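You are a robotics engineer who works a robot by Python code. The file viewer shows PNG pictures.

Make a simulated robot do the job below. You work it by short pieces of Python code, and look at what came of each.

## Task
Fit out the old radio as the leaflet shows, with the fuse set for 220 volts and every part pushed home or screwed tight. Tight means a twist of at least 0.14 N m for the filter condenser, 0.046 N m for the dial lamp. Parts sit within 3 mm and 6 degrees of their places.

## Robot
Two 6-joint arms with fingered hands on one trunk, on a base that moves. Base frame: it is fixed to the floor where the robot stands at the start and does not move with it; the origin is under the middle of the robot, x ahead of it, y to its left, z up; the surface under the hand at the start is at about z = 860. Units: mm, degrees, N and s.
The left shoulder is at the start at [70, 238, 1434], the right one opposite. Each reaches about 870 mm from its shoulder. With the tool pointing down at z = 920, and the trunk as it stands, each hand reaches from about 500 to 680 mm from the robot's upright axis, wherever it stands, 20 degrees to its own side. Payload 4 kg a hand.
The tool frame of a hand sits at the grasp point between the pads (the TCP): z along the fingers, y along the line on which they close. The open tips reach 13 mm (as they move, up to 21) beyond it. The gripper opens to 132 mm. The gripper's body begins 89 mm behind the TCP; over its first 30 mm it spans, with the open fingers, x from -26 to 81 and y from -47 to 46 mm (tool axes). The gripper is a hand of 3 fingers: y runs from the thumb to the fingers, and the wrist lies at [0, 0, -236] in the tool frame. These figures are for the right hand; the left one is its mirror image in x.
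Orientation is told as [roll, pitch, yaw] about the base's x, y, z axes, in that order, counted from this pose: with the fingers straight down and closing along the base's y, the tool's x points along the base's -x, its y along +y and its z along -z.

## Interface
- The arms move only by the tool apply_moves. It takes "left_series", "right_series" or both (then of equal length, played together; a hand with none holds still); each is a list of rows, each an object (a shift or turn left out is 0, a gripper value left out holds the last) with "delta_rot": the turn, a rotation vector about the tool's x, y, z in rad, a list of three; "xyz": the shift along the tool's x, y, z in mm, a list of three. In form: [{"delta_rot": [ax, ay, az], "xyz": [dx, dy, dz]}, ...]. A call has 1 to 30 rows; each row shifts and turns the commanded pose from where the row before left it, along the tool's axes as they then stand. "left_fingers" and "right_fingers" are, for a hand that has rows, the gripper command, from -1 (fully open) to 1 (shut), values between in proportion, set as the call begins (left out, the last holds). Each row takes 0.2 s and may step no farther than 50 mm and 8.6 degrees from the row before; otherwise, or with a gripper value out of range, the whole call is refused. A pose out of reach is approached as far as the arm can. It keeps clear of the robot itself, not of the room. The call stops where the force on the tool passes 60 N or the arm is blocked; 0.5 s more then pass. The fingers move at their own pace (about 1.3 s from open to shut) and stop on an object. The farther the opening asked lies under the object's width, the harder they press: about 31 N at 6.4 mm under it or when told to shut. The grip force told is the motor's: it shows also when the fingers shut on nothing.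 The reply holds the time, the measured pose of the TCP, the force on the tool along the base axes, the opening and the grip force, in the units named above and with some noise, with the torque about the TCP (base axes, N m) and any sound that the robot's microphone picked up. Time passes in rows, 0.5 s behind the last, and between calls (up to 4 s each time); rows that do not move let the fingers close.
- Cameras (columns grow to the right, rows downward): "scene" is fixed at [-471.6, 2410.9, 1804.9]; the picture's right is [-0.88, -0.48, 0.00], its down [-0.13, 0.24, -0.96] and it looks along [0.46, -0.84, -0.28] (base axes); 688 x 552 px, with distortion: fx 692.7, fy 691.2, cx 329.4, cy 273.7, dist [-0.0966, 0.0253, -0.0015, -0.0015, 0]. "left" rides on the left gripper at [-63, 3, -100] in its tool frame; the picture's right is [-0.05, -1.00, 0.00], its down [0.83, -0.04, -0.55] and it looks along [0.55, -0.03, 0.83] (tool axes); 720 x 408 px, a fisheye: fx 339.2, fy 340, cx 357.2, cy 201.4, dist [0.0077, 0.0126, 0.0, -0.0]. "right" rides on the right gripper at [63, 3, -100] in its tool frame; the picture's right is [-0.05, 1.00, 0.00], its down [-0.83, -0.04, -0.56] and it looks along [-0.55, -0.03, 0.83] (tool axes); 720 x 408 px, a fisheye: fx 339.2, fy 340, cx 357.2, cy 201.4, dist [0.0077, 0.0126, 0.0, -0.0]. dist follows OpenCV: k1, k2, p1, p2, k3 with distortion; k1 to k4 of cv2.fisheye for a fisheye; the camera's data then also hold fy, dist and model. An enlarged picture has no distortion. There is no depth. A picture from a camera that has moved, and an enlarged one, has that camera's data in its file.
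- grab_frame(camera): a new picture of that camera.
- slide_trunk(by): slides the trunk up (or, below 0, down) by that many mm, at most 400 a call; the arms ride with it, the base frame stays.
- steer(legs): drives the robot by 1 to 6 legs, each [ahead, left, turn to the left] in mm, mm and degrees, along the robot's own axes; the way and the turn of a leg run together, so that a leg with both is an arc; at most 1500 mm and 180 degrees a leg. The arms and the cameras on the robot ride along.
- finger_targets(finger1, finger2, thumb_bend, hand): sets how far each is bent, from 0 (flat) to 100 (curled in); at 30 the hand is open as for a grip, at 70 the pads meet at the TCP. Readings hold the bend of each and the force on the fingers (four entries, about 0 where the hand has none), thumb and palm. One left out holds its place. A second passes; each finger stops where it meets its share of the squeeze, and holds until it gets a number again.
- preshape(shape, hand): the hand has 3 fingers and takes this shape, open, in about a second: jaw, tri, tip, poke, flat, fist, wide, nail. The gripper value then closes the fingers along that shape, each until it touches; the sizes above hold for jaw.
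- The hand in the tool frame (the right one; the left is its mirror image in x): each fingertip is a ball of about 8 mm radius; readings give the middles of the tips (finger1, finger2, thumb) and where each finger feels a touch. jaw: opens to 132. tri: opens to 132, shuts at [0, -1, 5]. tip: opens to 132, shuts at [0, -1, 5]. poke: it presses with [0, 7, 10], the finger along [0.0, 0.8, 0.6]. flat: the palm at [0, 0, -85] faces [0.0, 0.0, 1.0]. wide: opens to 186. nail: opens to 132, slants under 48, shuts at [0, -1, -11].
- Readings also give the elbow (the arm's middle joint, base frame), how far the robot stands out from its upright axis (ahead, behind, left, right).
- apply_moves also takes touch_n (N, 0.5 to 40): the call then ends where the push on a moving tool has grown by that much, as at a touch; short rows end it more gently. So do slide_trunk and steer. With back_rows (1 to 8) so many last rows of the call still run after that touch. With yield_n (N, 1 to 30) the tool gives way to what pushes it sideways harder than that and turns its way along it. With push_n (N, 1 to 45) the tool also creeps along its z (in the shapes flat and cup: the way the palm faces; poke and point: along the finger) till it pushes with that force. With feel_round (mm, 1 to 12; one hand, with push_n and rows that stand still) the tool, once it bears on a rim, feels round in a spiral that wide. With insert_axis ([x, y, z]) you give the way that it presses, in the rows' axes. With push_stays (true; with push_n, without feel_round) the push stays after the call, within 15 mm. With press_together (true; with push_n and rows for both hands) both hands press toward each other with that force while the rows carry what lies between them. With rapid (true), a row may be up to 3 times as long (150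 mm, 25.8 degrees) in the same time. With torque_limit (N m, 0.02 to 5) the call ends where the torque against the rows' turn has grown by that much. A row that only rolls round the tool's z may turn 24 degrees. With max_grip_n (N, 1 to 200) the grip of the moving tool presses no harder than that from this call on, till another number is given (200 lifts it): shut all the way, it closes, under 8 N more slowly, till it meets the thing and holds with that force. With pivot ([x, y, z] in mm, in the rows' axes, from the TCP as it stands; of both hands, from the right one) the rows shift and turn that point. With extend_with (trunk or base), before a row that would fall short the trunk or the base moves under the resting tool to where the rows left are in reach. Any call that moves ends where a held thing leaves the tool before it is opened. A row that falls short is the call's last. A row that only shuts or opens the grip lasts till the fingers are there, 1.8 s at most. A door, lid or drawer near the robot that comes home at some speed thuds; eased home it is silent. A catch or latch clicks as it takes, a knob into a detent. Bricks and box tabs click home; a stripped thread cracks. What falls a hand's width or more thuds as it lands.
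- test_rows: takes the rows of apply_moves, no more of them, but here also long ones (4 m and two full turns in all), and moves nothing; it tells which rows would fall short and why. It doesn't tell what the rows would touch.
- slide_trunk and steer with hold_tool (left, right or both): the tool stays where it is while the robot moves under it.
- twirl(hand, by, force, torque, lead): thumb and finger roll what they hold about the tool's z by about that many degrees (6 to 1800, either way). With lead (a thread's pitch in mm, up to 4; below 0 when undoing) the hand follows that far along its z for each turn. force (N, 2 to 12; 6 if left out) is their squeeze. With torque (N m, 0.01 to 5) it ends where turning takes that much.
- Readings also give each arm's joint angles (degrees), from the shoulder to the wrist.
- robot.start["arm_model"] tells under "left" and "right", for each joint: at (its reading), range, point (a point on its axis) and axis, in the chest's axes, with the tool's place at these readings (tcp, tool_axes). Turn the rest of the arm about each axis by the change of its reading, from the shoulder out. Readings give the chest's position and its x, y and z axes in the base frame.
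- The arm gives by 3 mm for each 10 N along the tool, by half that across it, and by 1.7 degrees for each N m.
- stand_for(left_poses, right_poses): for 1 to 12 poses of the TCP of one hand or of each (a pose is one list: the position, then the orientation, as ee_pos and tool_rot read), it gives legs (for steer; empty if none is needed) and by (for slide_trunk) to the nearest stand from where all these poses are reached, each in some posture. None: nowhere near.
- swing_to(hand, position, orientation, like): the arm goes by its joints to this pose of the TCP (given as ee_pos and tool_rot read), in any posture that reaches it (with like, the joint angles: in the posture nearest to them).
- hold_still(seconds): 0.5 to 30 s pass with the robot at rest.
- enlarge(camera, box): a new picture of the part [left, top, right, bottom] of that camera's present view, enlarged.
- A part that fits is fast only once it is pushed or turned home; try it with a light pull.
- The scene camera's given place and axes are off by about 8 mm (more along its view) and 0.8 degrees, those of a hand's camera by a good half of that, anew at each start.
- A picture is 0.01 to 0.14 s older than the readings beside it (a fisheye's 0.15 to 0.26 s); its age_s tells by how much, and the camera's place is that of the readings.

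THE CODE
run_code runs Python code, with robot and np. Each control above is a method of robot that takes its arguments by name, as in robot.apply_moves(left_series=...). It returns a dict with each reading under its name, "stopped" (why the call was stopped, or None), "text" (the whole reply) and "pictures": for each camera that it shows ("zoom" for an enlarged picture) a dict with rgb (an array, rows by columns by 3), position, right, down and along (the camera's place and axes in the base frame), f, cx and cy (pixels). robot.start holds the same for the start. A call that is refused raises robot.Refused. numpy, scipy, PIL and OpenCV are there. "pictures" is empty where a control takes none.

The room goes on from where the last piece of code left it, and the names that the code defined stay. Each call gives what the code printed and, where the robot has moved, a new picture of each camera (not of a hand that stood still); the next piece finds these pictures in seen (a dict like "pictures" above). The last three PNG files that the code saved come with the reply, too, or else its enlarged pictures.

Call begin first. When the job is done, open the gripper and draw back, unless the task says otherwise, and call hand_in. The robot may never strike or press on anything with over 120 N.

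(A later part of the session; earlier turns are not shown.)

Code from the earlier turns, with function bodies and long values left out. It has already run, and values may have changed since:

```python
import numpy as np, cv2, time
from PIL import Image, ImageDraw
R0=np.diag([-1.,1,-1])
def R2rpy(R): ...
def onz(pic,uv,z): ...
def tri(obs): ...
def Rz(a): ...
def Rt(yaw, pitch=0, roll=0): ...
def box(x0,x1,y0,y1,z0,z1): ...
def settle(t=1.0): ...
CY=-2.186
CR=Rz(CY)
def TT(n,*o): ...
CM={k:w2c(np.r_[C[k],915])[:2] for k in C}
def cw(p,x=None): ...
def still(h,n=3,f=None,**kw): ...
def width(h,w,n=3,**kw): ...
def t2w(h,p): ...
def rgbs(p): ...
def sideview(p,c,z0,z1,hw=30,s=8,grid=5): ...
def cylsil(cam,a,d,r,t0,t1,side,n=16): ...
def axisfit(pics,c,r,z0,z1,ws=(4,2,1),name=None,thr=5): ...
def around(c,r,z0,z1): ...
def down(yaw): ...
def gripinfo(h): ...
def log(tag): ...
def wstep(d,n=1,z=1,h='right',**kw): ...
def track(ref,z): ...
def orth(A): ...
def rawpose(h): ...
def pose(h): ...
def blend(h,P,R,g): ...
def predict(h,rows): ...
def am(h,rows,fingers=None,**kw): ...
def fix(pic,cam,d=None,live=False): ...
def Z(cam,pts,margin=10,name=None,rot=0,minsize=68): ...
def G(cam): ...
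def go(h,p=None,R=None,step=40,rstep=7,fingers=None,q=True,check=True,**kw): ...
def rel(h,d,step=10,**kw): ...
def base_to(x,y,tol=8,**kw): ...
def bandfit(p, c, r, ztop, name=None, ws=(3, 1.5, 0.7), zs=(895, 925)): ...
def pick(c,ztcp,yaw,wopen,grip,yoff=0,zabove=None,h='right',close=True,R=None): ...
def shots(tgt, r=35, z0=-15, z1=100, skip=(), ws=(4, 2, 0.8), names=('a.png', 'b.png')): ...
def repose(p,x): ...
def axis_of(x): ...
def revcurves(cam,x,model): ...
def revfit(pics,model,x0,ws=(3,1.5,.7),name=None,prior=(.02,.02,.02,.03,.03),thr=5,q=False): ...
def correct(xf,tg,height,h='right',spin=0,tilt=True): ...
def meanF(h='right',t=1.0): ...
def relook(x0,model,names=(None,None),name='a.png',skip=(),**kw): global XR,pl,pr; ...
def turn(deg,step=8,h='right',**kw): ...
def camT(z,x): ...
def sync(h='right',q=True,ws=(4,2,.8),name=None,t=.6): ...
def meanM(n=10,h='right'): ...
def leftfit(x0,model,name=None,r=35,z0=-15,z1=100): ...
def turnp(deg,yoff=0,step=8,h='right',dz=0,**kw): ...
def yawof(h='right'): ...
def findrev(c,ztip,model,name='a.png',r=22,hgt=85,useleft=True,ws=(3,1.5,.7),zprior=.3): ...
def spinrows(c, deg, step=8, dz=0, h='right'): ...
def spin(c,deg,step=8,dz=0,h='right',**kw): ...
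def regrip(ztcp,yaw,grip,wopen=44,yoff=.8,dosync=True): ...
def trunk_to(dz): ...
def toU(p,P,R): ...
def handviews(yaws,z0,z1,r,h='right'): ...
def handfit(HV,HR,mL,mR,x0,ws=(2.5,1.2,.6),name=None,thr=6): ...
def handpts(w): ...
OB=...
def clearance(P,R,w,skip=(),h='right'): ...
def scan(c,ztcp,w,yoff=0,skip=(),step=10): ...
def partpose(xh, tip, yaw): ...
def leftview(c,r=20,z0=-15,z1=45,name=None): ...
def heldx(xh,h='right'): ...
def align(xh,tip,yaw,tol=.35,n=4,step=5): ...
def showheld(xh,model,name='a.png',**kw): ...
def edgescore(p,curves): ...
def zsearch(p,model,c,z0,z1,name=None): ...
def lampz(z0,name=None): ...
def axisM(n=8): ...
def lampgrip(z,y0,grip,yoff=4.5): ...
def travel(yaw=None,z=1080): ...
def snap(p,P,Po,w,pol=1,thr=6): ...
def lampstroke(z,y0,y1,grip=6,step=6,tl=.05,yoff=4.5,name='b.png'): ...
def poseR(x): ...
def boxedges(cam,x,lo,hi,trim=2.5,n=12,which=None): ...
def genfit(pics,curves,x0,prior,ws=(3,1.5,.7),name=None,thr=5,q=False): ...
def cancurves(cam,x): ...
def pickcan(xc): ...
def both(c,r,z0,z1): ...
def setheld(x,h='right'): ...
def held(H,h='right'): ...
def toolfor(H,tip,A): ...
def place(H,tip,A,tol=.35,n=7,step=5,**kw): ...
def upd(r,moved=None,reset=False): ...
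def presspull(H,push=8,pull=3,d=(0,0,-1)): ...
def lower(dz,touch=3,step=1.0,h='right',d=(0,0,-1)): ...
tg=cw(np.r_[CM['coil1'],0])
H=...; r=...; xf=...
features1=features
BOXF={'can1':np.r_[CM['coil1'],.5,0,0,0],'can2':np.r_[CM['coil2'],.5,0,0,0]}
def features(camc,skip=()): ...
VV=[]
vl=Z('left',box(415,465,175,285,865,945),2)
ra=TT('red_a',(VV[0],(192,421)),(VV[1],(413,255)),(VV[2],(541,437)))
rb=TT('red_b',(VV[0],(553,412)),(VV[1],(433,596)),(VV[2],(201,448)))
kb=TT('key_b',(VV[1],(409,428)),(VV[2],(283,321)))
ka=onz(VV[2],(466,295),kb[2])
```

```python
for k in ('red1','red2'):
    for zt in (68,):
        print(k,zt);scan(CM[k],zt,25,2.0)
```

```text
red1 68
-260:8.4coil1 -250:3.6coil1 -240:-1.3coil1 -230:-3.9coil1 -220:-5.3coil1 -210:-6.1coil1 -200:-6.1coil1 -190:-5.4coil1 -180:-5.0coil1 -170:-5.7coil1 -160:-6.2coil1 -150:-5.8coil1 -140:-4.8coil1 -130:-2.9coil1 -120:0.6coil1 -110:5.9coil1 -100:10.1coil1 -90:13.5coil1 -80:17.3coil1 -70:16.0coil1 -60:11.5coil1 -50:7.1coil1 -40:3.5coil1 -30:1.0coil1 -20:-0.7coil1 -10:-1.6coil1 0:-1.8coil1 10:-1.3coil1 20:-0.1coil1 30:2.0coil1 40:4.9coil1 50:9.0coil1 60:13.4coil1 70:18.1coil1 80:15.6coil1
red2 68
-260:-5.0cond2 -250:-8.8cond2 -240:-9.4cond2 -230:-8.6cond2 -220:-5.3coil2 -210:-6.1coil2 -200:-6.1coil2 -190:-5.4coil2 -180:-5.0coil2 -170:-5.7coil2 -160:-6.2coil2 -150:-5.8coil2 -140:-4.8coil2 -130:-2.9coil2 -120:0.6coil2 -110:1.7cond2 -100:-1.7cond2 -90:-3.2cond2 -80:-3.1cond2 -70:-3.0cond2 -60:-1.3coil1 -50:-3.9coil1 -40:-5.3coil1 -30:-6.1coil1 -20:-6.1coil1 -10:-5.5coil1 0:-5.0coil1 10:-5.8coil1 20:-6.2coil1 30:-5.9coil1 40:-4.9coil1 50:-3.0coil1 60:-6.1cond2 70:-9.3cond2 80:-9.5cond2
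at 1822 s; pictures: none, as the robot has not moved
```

```python
def scan2(c,zgrip,w,yoff,yaws,leans,rolls=(0,),skip=()):
    for rl in rolls:
      for ln in leans:
        out=[]
        for y in yaws:
            R=Rt(y,ln,rl);P=cw([c[0],c[1],zgrip])-R@np.array([0,yoff,4.3]);d,k=clearance(P,R,w,skip);out.append('%d:%.1f%s'%(y,d,k[:2]+k[-1]))
        print('roll',rl,'lean',ln,'w',w,' '.join(out))
for w in (13,22):
    scan2(CM['red2'],64,w,2.2,range(-125,-55,5),(0,8,15))
```

```text
roll 0 lean 0 w 13 -125:-1.7co2 -120:-0.6co2 -115:1.3co2 -110:3.7co2 -105:3.4co2 -100:2.4co2 -95:1.7co2 -90:0.9co2 -85:0.3co2 -80:0.3co2 -75:0.6co2 -70:1.4co2 -65:-0.4co1 -60:-1.7co1
roll 0 lean 8 w 13 -125:-3.4co2 -120:-1.7co2 -115:0.7co2 -110:3.4co2 -105:6.2co2 -100:6.0co2 -95:5.4co2 -90:5.2co2 -85:5.4co2 -80:5.3co2 -75:3.5co1 -70:0.8co1 -65:-1.7co1 -60:-3.5co1
roll 0 lean 15 w 13 -125:-4.2co2 -120:-1.9co2 -115:0.8co2 -110:3.6co2 -105:6.5co2 -100:9.4co2 -95:9.2co2 -90:9.1co2 -85:9.2co2 -80:6.7co1 -75:3.8co1 -70:0.9co1 -65:-1.9co1 -60:-4.4co1
roll 0 lean 0 w 22 -125:-1.7co2 -120:0.1co2 -115:2.6co2 -110:2.3co2 -105:0.6co2 -100:-0.8co2 -95:-1.7co2 -90:-2.1co2 -85:-2.2co2 -80:-2.3co2 -75:-2.1co2 -70:-1.9co2 -65:-1.2co2 -60:-1.6co1
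roll 0 lean 8 w 22 -125:-3.1co2 -120:-0.5co2 -115:2.3co2 -110:5.3co2 -105:4.5co2 -100:3.4co2 -95:2.6co2 -90:2.3co2 -85:2.4co2 -80:2.3co2 -75:2.3co2 -70:2.5co2 -65:-0.4co1 -60:-3.1co1
roll 0 lean 15 w 22 -125:-3.4co2 -120:-0.4co2 -115:2.7co2 -110:5.8co2 -105:8.2co2 -100:7.6co2 -95:7.0co2 -90:6.4co2 -85:5.9co2 -80:5.9co2 -75:6.0co1 -70:2.9co1 -65:-0.2co1 -60:-3.3co1
at 1822 s; pictures: none, as the robot has not moved
```

```python
def rimfit(pics,c,r,z,name=None,ws=(2,1,.5),half=165,prior=(.02,.02,.02,.02)):
    def cur(cam,x): return revcurves(cam,np.r_[x[:3],0,0],[('far',x[3],0,half)])
    return genfit(pics,cur,[c[0],c[1],z,r],prior,ws=ws,name=name,thr=3)
xa_=rimfit(VV,ra,9.3,932.5,'a.png');xb_=rimfit(VV,rb,9.3,932.5)
def pickR(c,zgrip,R,wopen,grip,yoff,rim=None,hover=28,close=True):
    c=np.array(c[:2],float);width('right',wopen)
    def tcp(c,dz): return np.r_[c,zgrip+dz]-R@np.array([0,yoff,4.3])
    go('right',tcp(c,hover+30),R);go('right',tcp(c,hover),R,step=10);settle(.7)
    if rim:
        p=Z('right',around(c,rim[0]+6,rim[1]-8,rim[1]+5),3);x=rimfit([p],c,rim[0],rim[1],'b.png',prior=(.02,.02,1,3));print('shift',x[:2]-c);c=x[:2]
    go('right',tcp(c,hover-4),R)
    r=go('right',tcp(c,0),R,step=4,touch_n=3)
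    if r['stopped']: raise RuntimeError('touch on the way down')
    settle(.6)
    if rim:
        p=Z('right',around(c,rim[0]+6,rim[1]-8,rim[1]+5),3);x=rimfit([p],c,rim[0],rim[1],'b.png',prior=(.02,.02,1,3));print('shift',x[:2]-c)
        if np.hypot(*(x[:2]-c))>.5: go('right',tcp(c+.8*(x[:2]-c),0),R)
    if close: still('right',7,1.0,max_grip_n=grip);still('right',4);gripinfo('right');print(meanF(t=.5))
Rp=Rz(41)@Rt(-108,5)
pickR(xa_,xa_[2]-4.5,Rp,32,12,2.2,rim=(xa_[3],xa_[2]))
Z('left',around(xa_,35,865,960),0,'c.png');
```

```text
fit [445.048 261.005 933.924   8.978] inl 28/39
fit [442.858 199.621 933.98    8.813] inl 27/32
fit [444.923 262.067 933.944   9.008] inl 14/14
shift [-0.124  1.062]
fit [443.947 262.454 933.938   8.995] inl 10/11
shift [-0.976  0.386]
w 13.1 g 11.5 ff [7.3, 6.4, 0.1, 0.0, 9.2, 0.0] tips [[11.5, 13.8, 4.7], [-12.0, 15.9, 5.2], [-0.7, -14.8, 3.8]]
[1.68 0.68 2.24]
at 1836 s; pictures: scene, right, b.png, c.png
```

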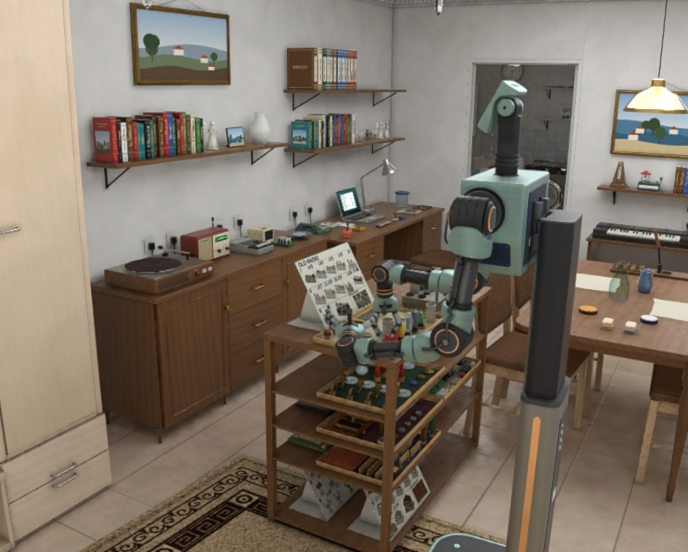

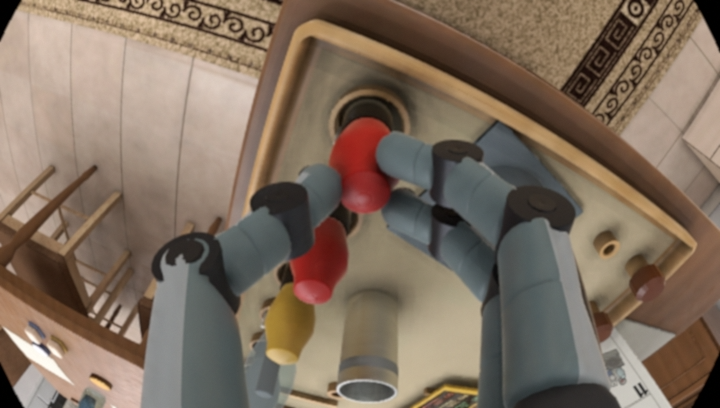

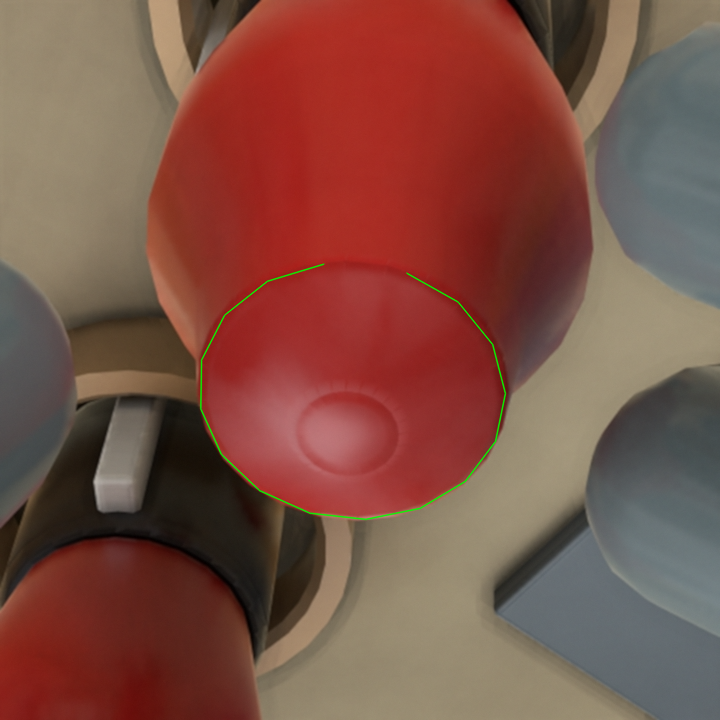

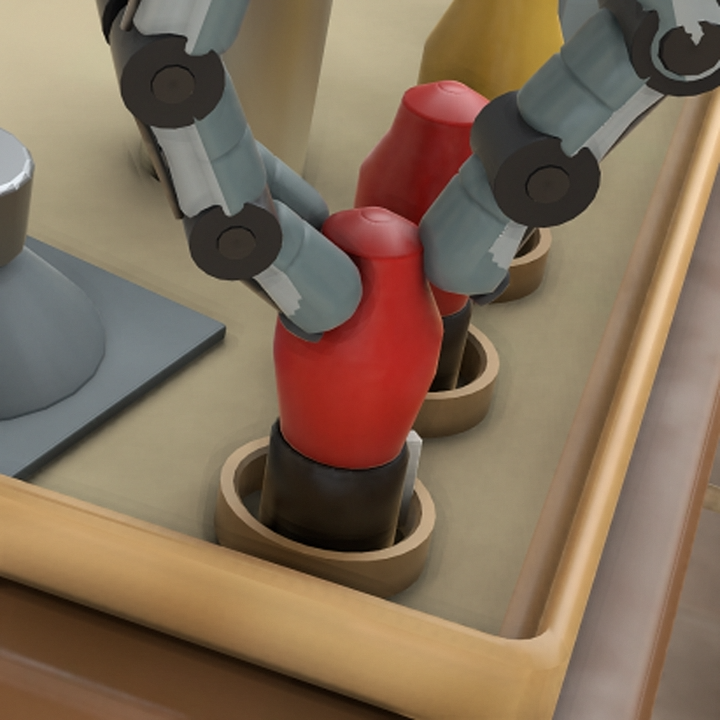

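```python
rel('right',[0,0,14],step=2);settle(1);gripinfo('right');Z('left',around(xa_,35,865,960),0,'a.png')
rel('right',[0,0,85],step=8);go('right',[480,290,1085],Rt(-67,-5));settle(.5);gripinfo('right')
P=pose('right')[0];pl=Z('left',around(P,30,P[2]-80,P[2]+15),0,'b.png')
```

```text
w 12.4 g 12.0 ff [4.1, 6.0, 0.0, 0.1, 9.1, 0.1] tips [[12.3, 12.3, 4.4], [-12.0, 15.9, 5.2], [-0.3, -13.4, 3.5]]
w 12.7 g 12.1 ff [3.3, 7.3, 0.1, 0.0, 9.7, 0.1] tips [[12.3, 12.3, 4.4], [-12.0, 15.9, 5.2], [-0.3, -13.4, 3.5]]
at 1843 s; pictures: scene, right, a.png, b.png
```

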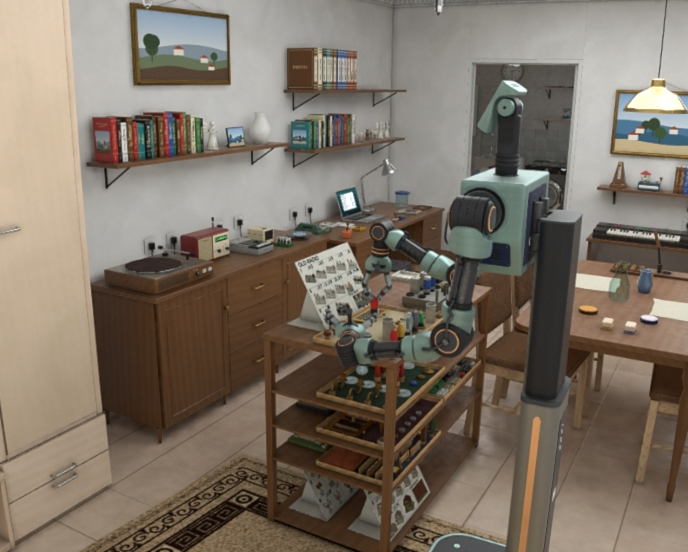

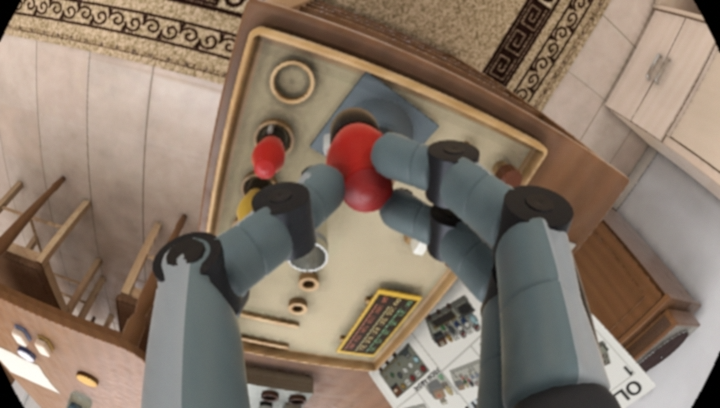

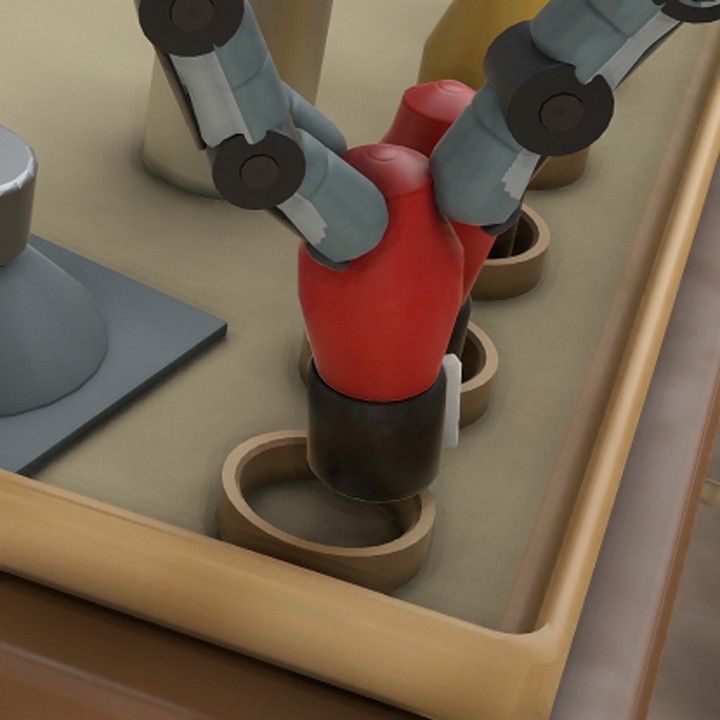

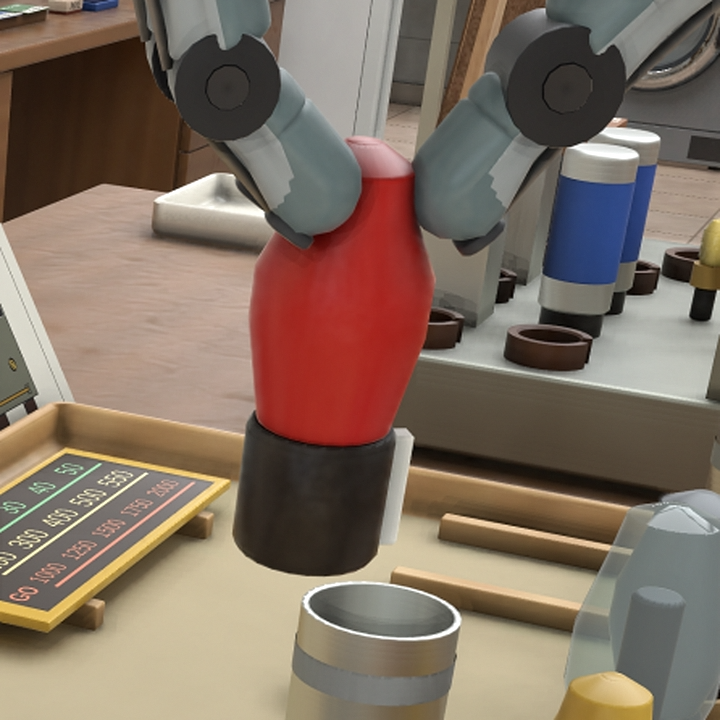

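```python
import inspect
P,R=pose('right');print(P,R2rpy(R))
```

```text
[ 480.162  290.036 1084.261] [  4.395  -1.916 -67.162]
at 1843 s; pictures: none, as the robot has not moved
```

```python
settle(.5)
P,R=pose('right')
pl=Z('left',t2w('right',box(-25,25,-25,25,-15,85)),0,'a.png')
pr=Z('right',t2w('right',box(-25,25,-25,25,-15,85)),0,'b.png')
g=G('left');Image.fromarray(g['rgb']).save('c.png')
gripinfo('right')
```

```text
w 12.7 g 12.0 ff [3.4, 7.4, 0.0, 0.0, 9.8, 0.1] tips [[12.3, 12.3, 4.4], [-12.0, 15.9, 5.2], [-0.3, -13.4, 3.5]]
at 1844 s; pictures: scene, a.png, b.png, c.png
```

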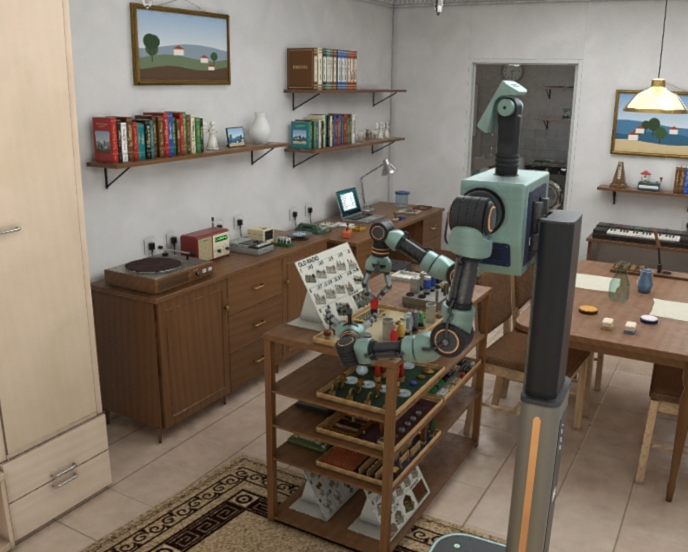

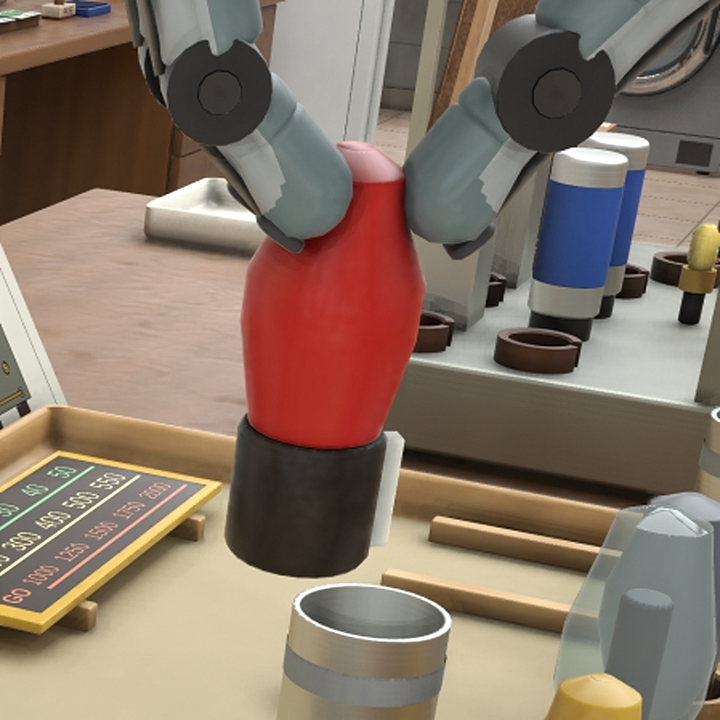

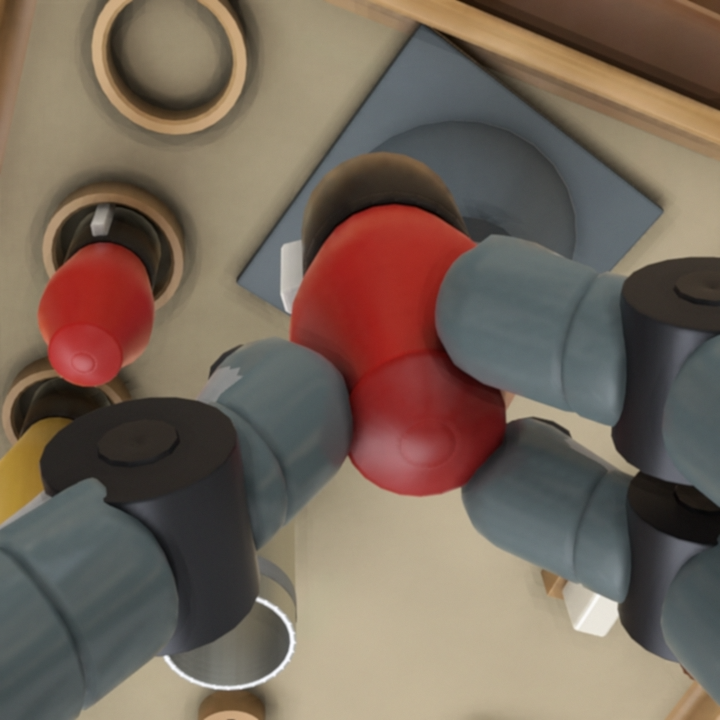

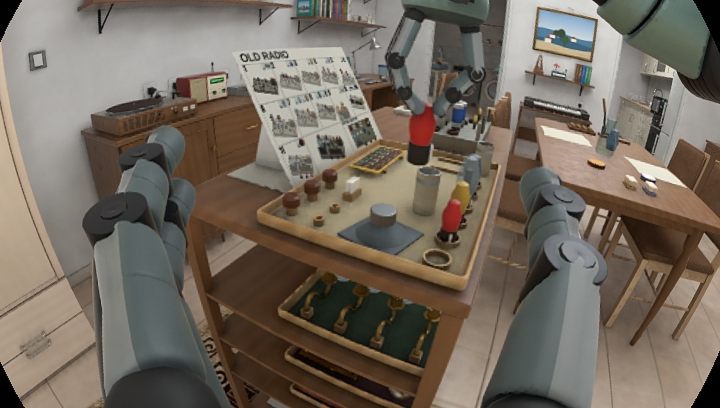

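```python
travel(-67,1085)
HV,HR=handviews([-67,-108,-150,-190,-108],-80,10,24)
mV=[('sil',12.85,2,20),('near',12.85,0,60),('cone',11.6,25,14.7,42)]
mV=[('sil',12.85,2,20),('near',12.85,0,60)]
x=handfit(HV,HR,mV,[],[0,2,-66,0,0],ws=(5,2.5,1.2,.6),name='a.png')
gripinfo('right')
```

```text
in hand (U frame) [  4.898  -1.743 -70.023  -3.894   4.892] cam offset [-0.595  1.822  0.136] med 0.12
w 11.5 g 11.8 ff [3.1, 7.1, 0.0, 0.0, 8.9, 0.0] tips [[12.3, 12.3, 4.4], [-12.0, 14.3, 4.4], [-0.3, -13.4, 3.5]]
at 1855 s; pictures: scene, right, a.png
```

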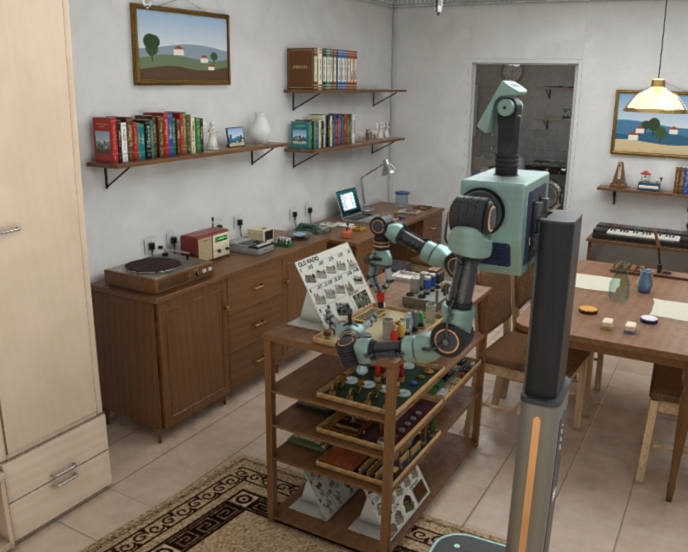

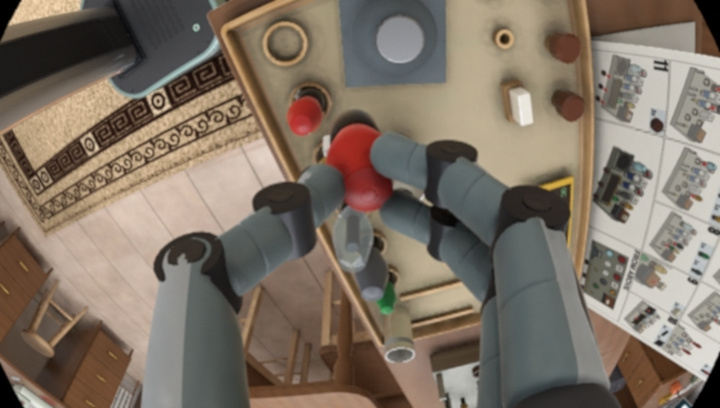

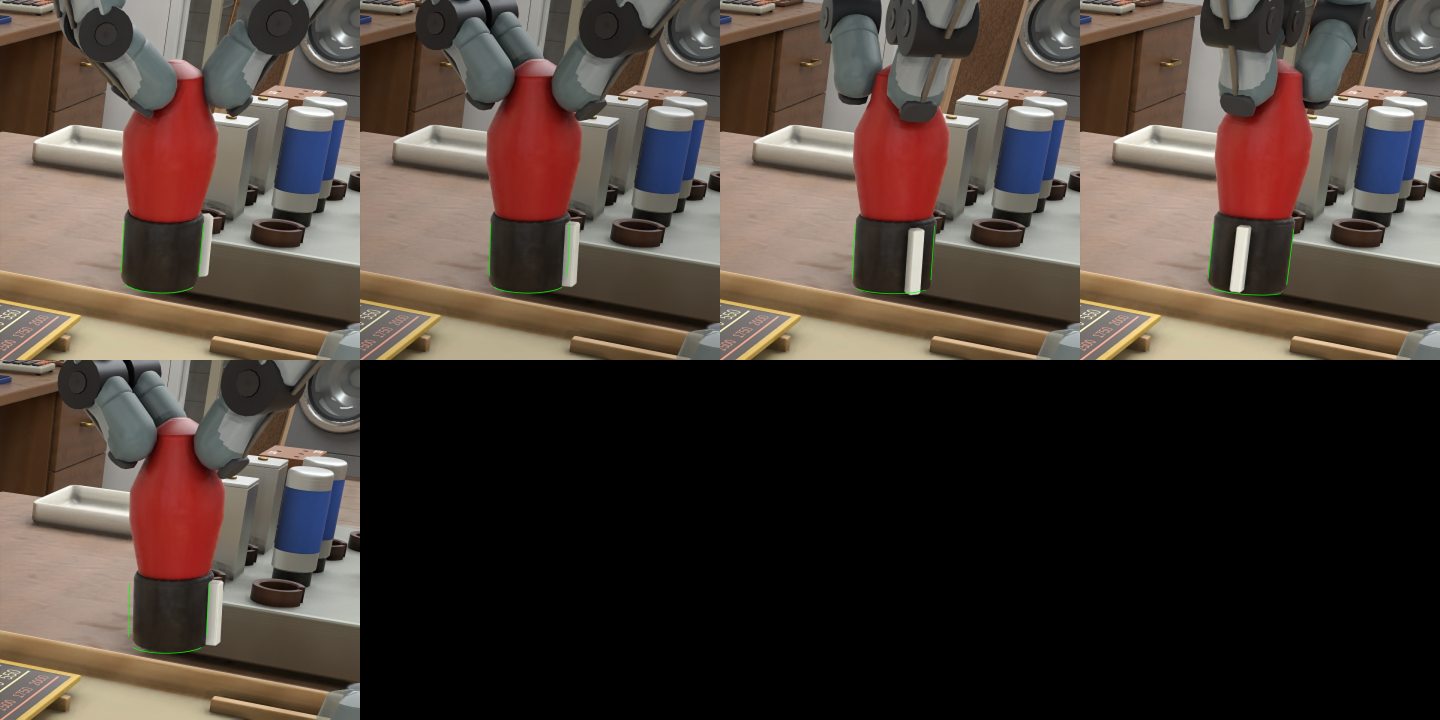

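```python
xh=x.copy()
base_to(0,-125)
gripinfo('right')
c2=cw([0,-101.7,0]);print(c2)
go('right',[c2[0]-15,c2[1],1085],Rt(-108,0))
sync(name='c.png')
P,R=pose('right')
pics=both(P,22,-80,-20)
for p,n in zip(pics,'ab'): Image.fromarray(p['rgb']).save(n+'.png')
print(P,R2rpy(R))
```

```text
base [-2.6, -125.2, -0.3]
w 11.5 g 12.2 ff [3.6, 7.2, 0.1, 0.0, 9.2, 0.0] tips [[12.3, 12.3, 4.4], [-12.0, 14.3, 4.4], [-0.3, -13.4, 3.5]]
[ 580.397 -416.845  904.1  ]
[ 566.472 -415.217 1084.407] [   0.135    0.116 -107.821]
at 1863 s; pictures: scene, right, left, c.png, a.png, b.png
```

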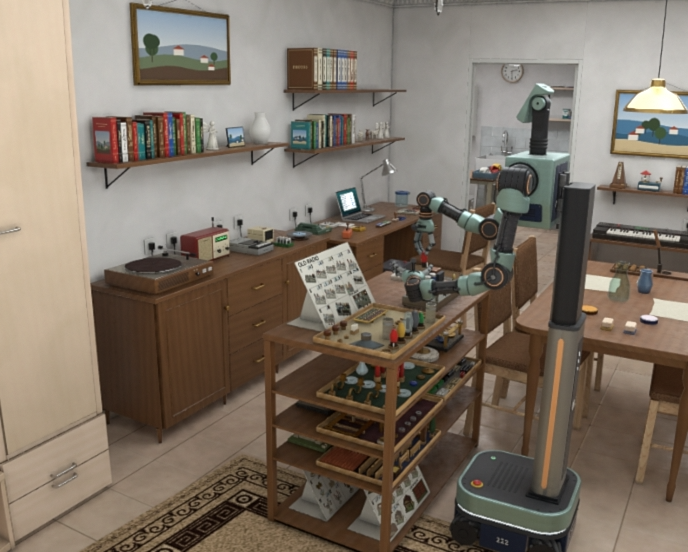

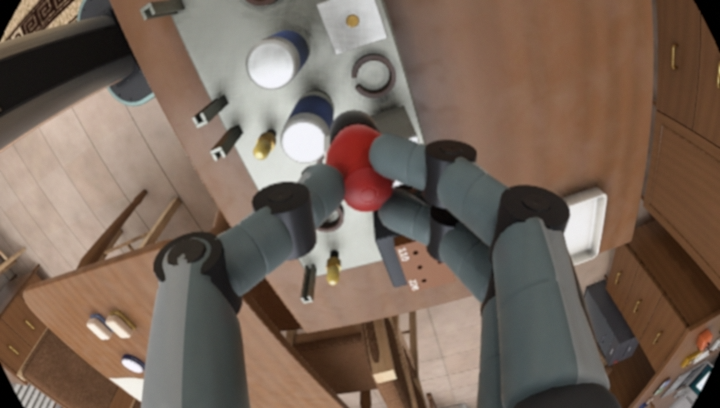

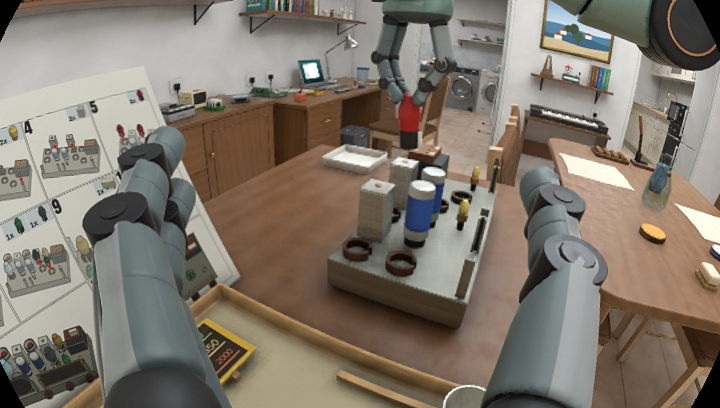

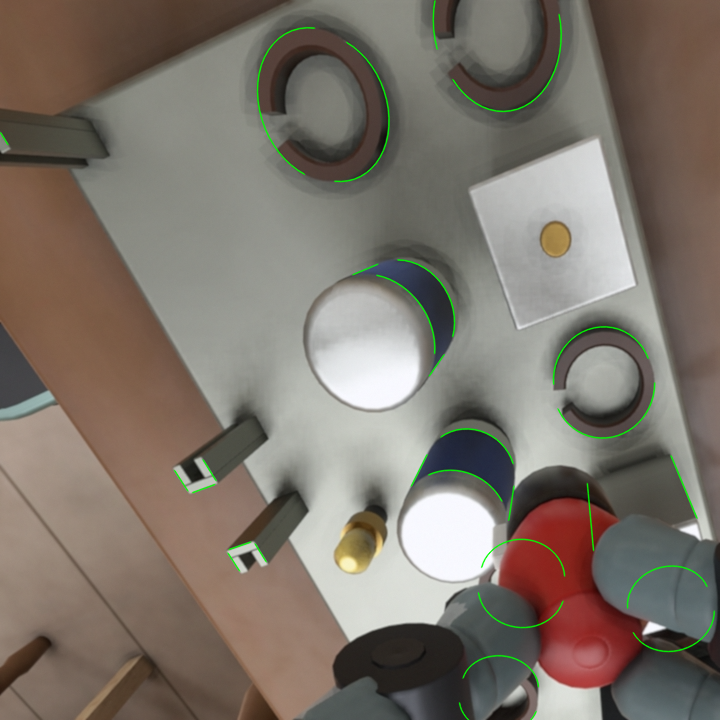

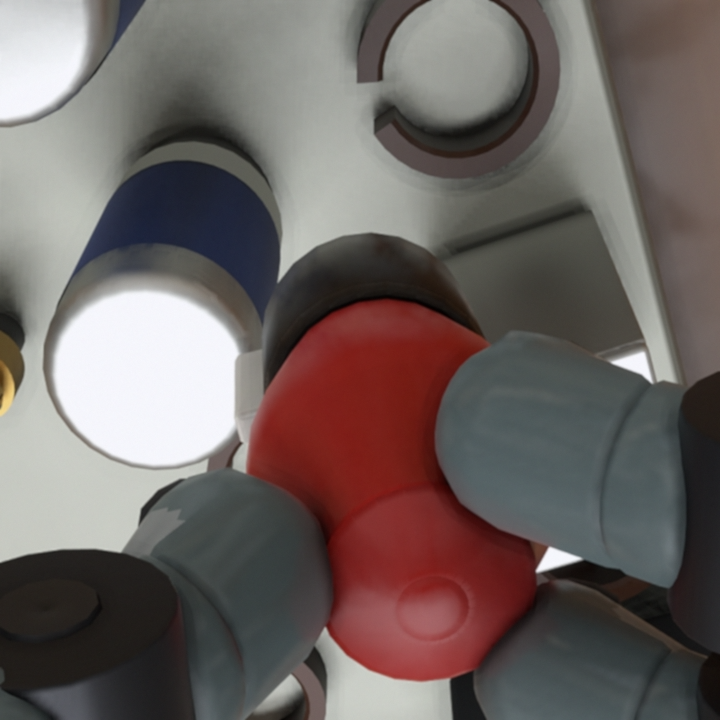

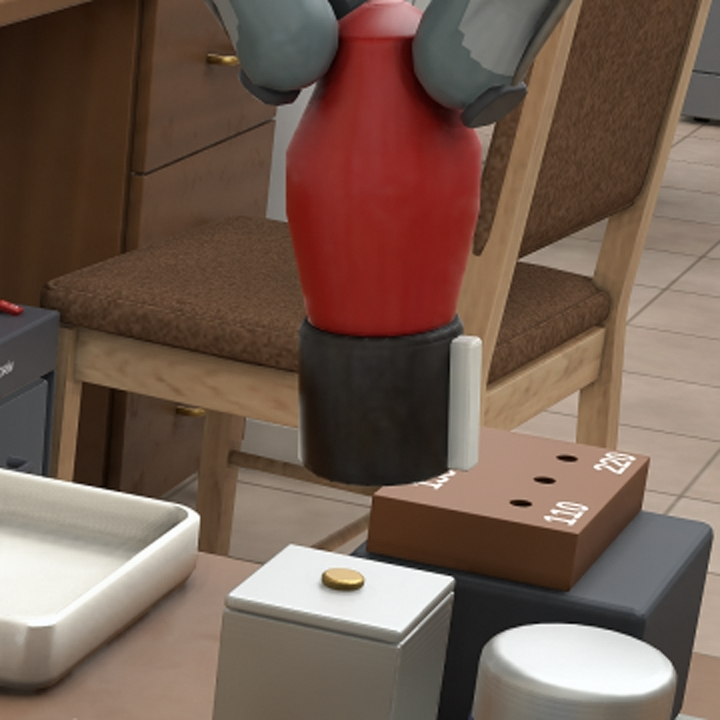

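```python
def keyedges(cam,x,r1=16,hw=2,t0=2,t1=20,r0=12.8):
    A=poseR(x);a=x[:3];k,s,d=A[:,0],A[:,1],A[:,2];out=[];v=cam-a
    tt=np.linspace(t0,t1,12)[:,None]*d
    face=(v-r1*k)@k>0
    for sd in (-1,1):
        side=(v-sd*hw*s)@(sd*s)>0
        if face!=side:   # silhouette edge of the rib
            P=a+r1*k+sd*hw*s+tt;out.append((P,P+(k if side else sd*s)))
        if side and (v-r0*k-sd*hw*s)@(r0*k+sd*hw*s)>0:
            P=a+r0*k+sd*hw*s+tt;out.append((P,P-k))
    return out
def valvecur(mL,mR,key=True,**kk):
    def cur(cam,x):
        left=np.hypot(*(cam-x[:3])[:2])>120
        out=revcurves(cam,x[:5],mL if left else mR)
        if key and left: out+=keyedges(cam,x,**kk)
        return out
    return cur
mL=[('sil',12.85,2,20),('near',12.85,0,60),('cone',12.0,24,14.6,40),('near',12.0,22,50)]
mR=[('near',12.85,0,50),('near',14.9,43,45),('far',9.0,68,70)]
P,R=pose('right')
x0=np.r_[P+(R@R0)@xh[:3],0,0,-178]
d=(R@R0)@axis_of(xh);x0[3:5]=np.degrees(np.arctan2(d[:2],d[2]));print(x0)
x=genfit(pics,valvecur(mL,mR),x0,[.02]*6,ws=(3,1.5,.8),name='a.png')
Image.fromarray(sideview(pics[1],x[:2],x[2]-5,x[2]+78,22,10,5)).save('b.png')
```

```text
[ 563.551 -419.236 1014.419    5.671    2.147 -178.   ]
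fit [ 562.283 -419.453 1015.122    5.792    3.351 -189.294] inl 91/115
at 1863 s; pictures: a.png, b.png
```

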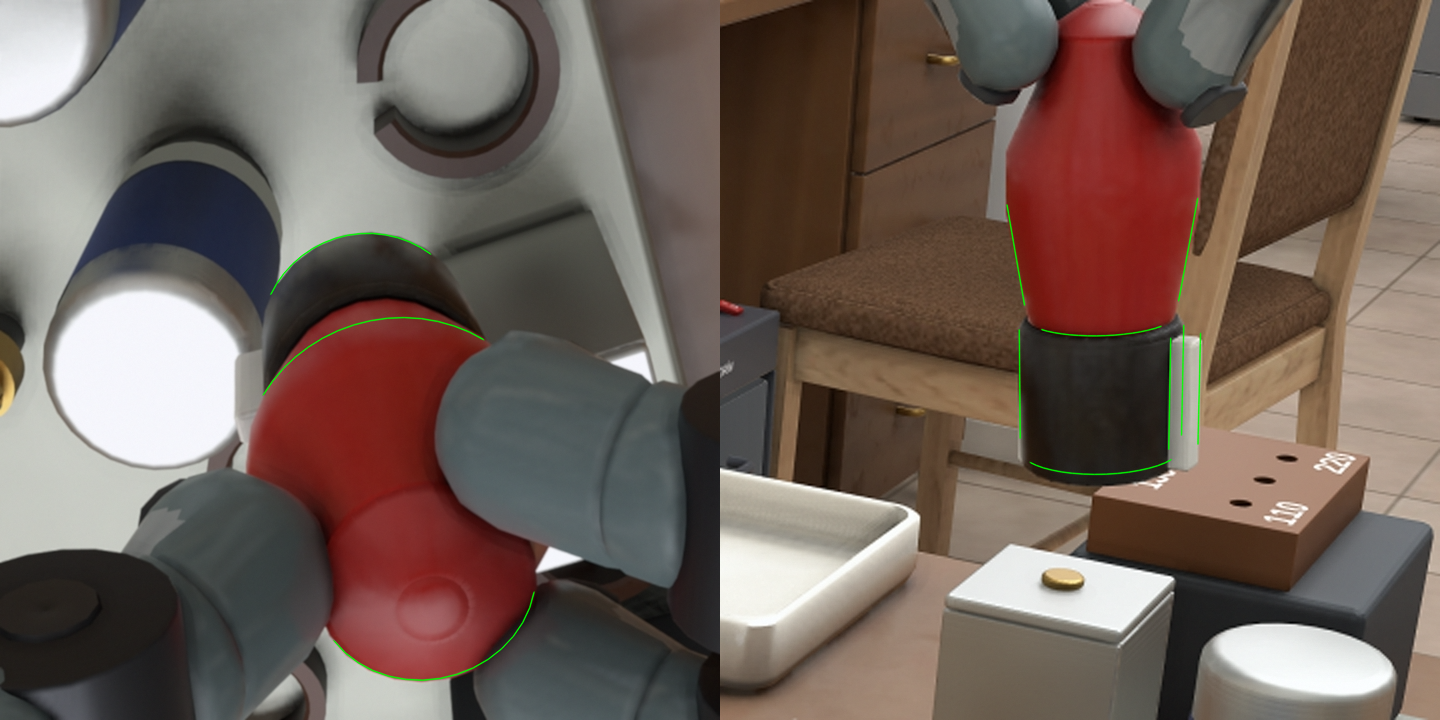

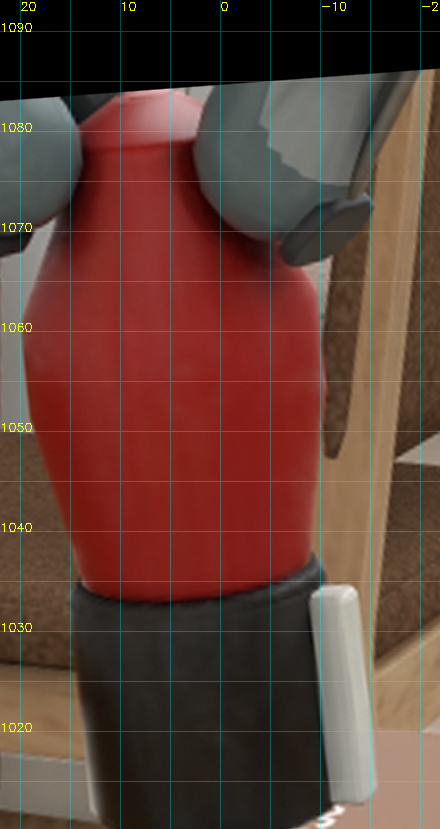

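```python
def cur2(cam,x):
    left=np.hypot(*(cam-x[:3])[:2])>120
    if left: return revcurves(cam,x[:5],[('sil',x[6],3,21),('near',x[6]-.3,0,60),('cone',x[7],26,x[8],36),('near',11.7,x[9],50),('near',9,x[10],25)])+keyedges(cam,x,t0=3,t1=20)
    return revcurves(cam,x[:5],[('near',x[6]-.3,0,50),('near',x[11],38,45),('far',9.0,x[10],70),('near',9.0,x[10],40),('sil',x[6],3,10)])
x2=genfit(pics,cur2,np.r_[x[:2],x[2]-1.5,x[3:6],12.85,12.2,14.2,23.3,68,14.6],[.02]*6+[.3]*6,ws=(2.5,1.5,.8),name='a.png')
H=setheld(x2[:6]);KEY=177.8
for key in (KEY,):
    P1,R1=toolfor(H,cw([0,-101.7,0]),Rz(key));print(P1,R2rpy(R1))
    for w in (12,16,20,24): print(w,clearance(P1,R1,w))
print(OB)
```

```text
fit [ 562.288 -419.315 1012.721    5.516    1.609 -188.209   12.445   11.645   14.063   23.808   67.878   14.543] inl 156/184
[ 577.486 -415.026  975.994] [   4.907    3.328 -101.673]
12 (1.6, 'cond2')
16 (0.3, 'cond2')
20 (-1.0, 'cond2')
24 (-2.2, 'cond2')
{'post1': ('box', -137, -126.4, 12, 21, 50), 'post2': ('box', -137, -126.4, -81.2, -72, 50), 'post3': ('box', -137, -126.4, -111.5, -102.4, 50), 'post4': ('box', -137, -126.4, -288.4, -279.4, 50), 'trafo': ('box', -44, 22, -298, -226, 50), 'plate': ('box', -26, 19, -296, -232, 60.7), 'coil1': ('box', -17, 17, -67.9, -33.9, 70), 'coil2': ('box', -17, 17, -169.6, -135.6, 70), 'cond1': ('cyl', -53.9, -57.8, 16.2, 82), 'cond2': ('cyl', -53.9, -111.7, 16.2, 82), 'deck': ('box', -142, 26, -301, 26, 0), 'lamp1': ('cyl', np.float64(-101.8), np.float64(-121.67), 7.8, 47), 'lamp2': ('cyl', np.float64(-97.85), np.float64(-271.3), 7.8, 47)}
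at 1863 s; pictures: a.png
```

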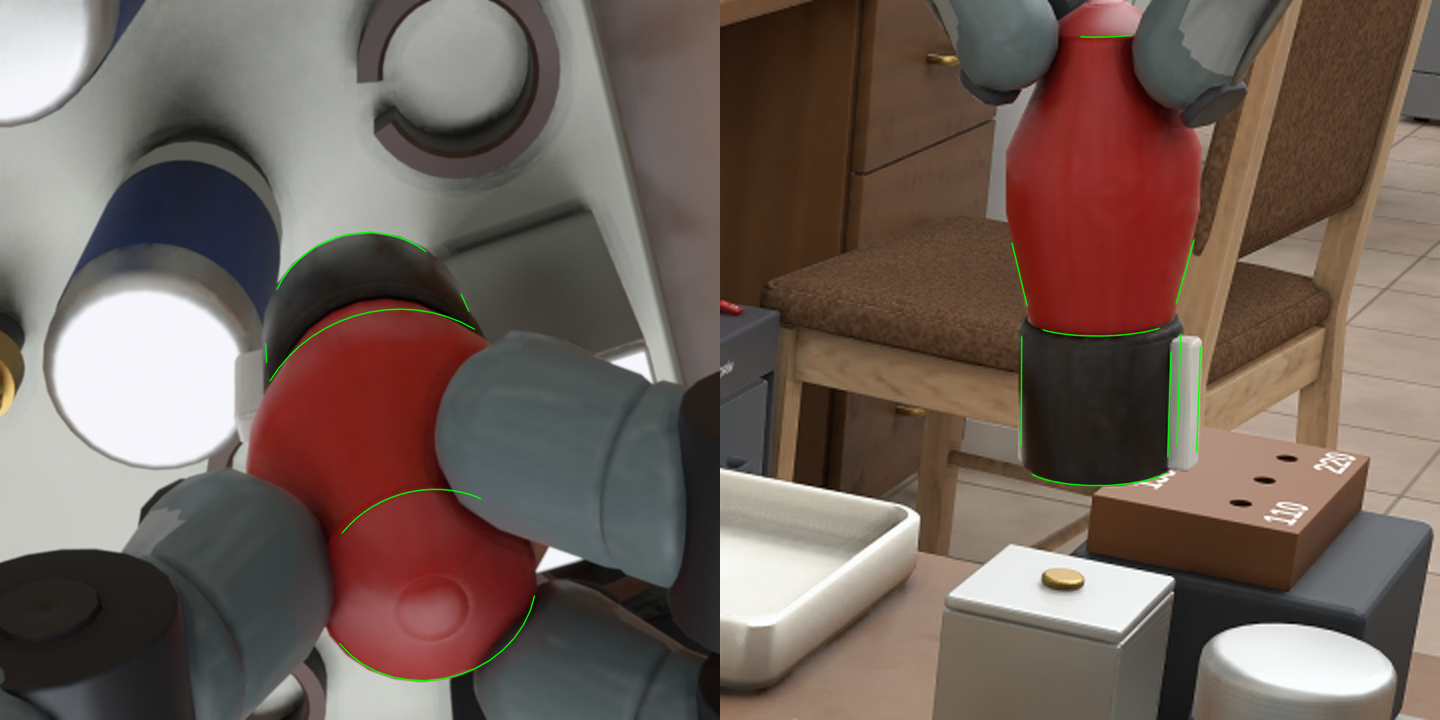

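```python
mL=[('sil',12.5,3,21),('near',12.2,0,60),('cone',11.65,26,14.05,36),('near',11.7,23.8,50),('near',9,67.9,25)]
mR=[('near',12.2,0,50),('far',9.0,67.9,70),('near',9.0,67.9,40),('sil',12.5,3,10)]
redcur=valvecur(mL,mR,t0=3,t1=20)
for tl in (0,1.5,3):
    for key in (177.8,175.8,173.8):
        P1,R1=toolfor(H,cw([0,-101.7,0]),poseR([0,0,0,tl,0,key]));print(tl,key,R2rpy(R1).round(1),[clearance(P1,R1,w) for w in (12,16,20)])
tg=cw([0,-101.7,0]);A=poseR([0,0,0,1,0,175.8])
place(H,tg+[0,0,88],A,tol=.6,n=2,step=8)
def remeasure(H,cur,r=22,z0=-8,z1=75,name='a.png',ws=(2.5,1.5,.8),prior=[.03]*6):
    xx=held(H);pics=both(xx[:3],r,z0,z1);xx=held(H);x=genfit(pics,cur,xx,prior,ws=ws,name=name);print('change',(x-xx).round(2));return setheld(x),pics
H,pics=remeasure(H,redcur);print(held(H)[:3]-tg,held(H)[3:]);gripinfo('right')
```

```text
0 177.8 [   4.9    3.3 -101.7] [(1.6, 'cond2'), (0.3, 'cond2'), (-1.0, 'cond2')]
0 175.8 [   4.9    3.3 -103.7] [(2.1, 'cond2'), (0.8, 'cond2'), (-0.4, 'cond2')]
0 173.8 [   4.9    3.3 -105.7] [(2.7, 'cond2'), (1.5, 'cond2'), (0.3, 'cond2')]
1.5 177.8 [   3.4    3.  -101.8] [(3.8, 'cond2'), (2.4, 'cond2'), (1.1, 'cond2')]
1.5 175.8 [   3.4    3.  -103.8] [(4.2, 'cond2'), (3.0, 'cond2'), (1.7, 'cond2')]
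1.5 173.8 [   3.5    2.9 -105.8] [(4.8, 'cond2'), (3.6, 'cond2'), (2.4, 'cond2')]
3 177.8 [   2.     2.7 -101.8] [(6.0, 'cond2'), (4.6, 'cond2'), (3.3, 'cond2')]
3 175.8 [   2.     2.6 -103.8] [(6.4, 'cond2'), (5.1, 'cond2'), (3.9, 'cond2')]
3 173.8 [   2.     2.5 -105.8] [(6.9, 'cond2'), (5.7, 'cond2'), (4.5, 'cond2')]
placed [-0.809  0.143  0.612] [  1.147  -0.036 175.41 ] 1
fit [ 579.762 -416.623  992.803    0.697    0.102  177.271] inl 134/172
change [ 0.19  0.05  0.09 -0.45  0.14  1.85]
[-0.635  0.222 88.703] [  0.697   0.102 177.271]
w 11.5 g 11.4 ff [3.5, 7.0, 0.0, 0.0, 9.3, 0.1] tips [[12.3, 12.3, 4.4], [-12.0, 14.3, 4.4], [-0.3, -13.4, 3.5]]
at 1867 s; pictures: scene, right, a.png
```

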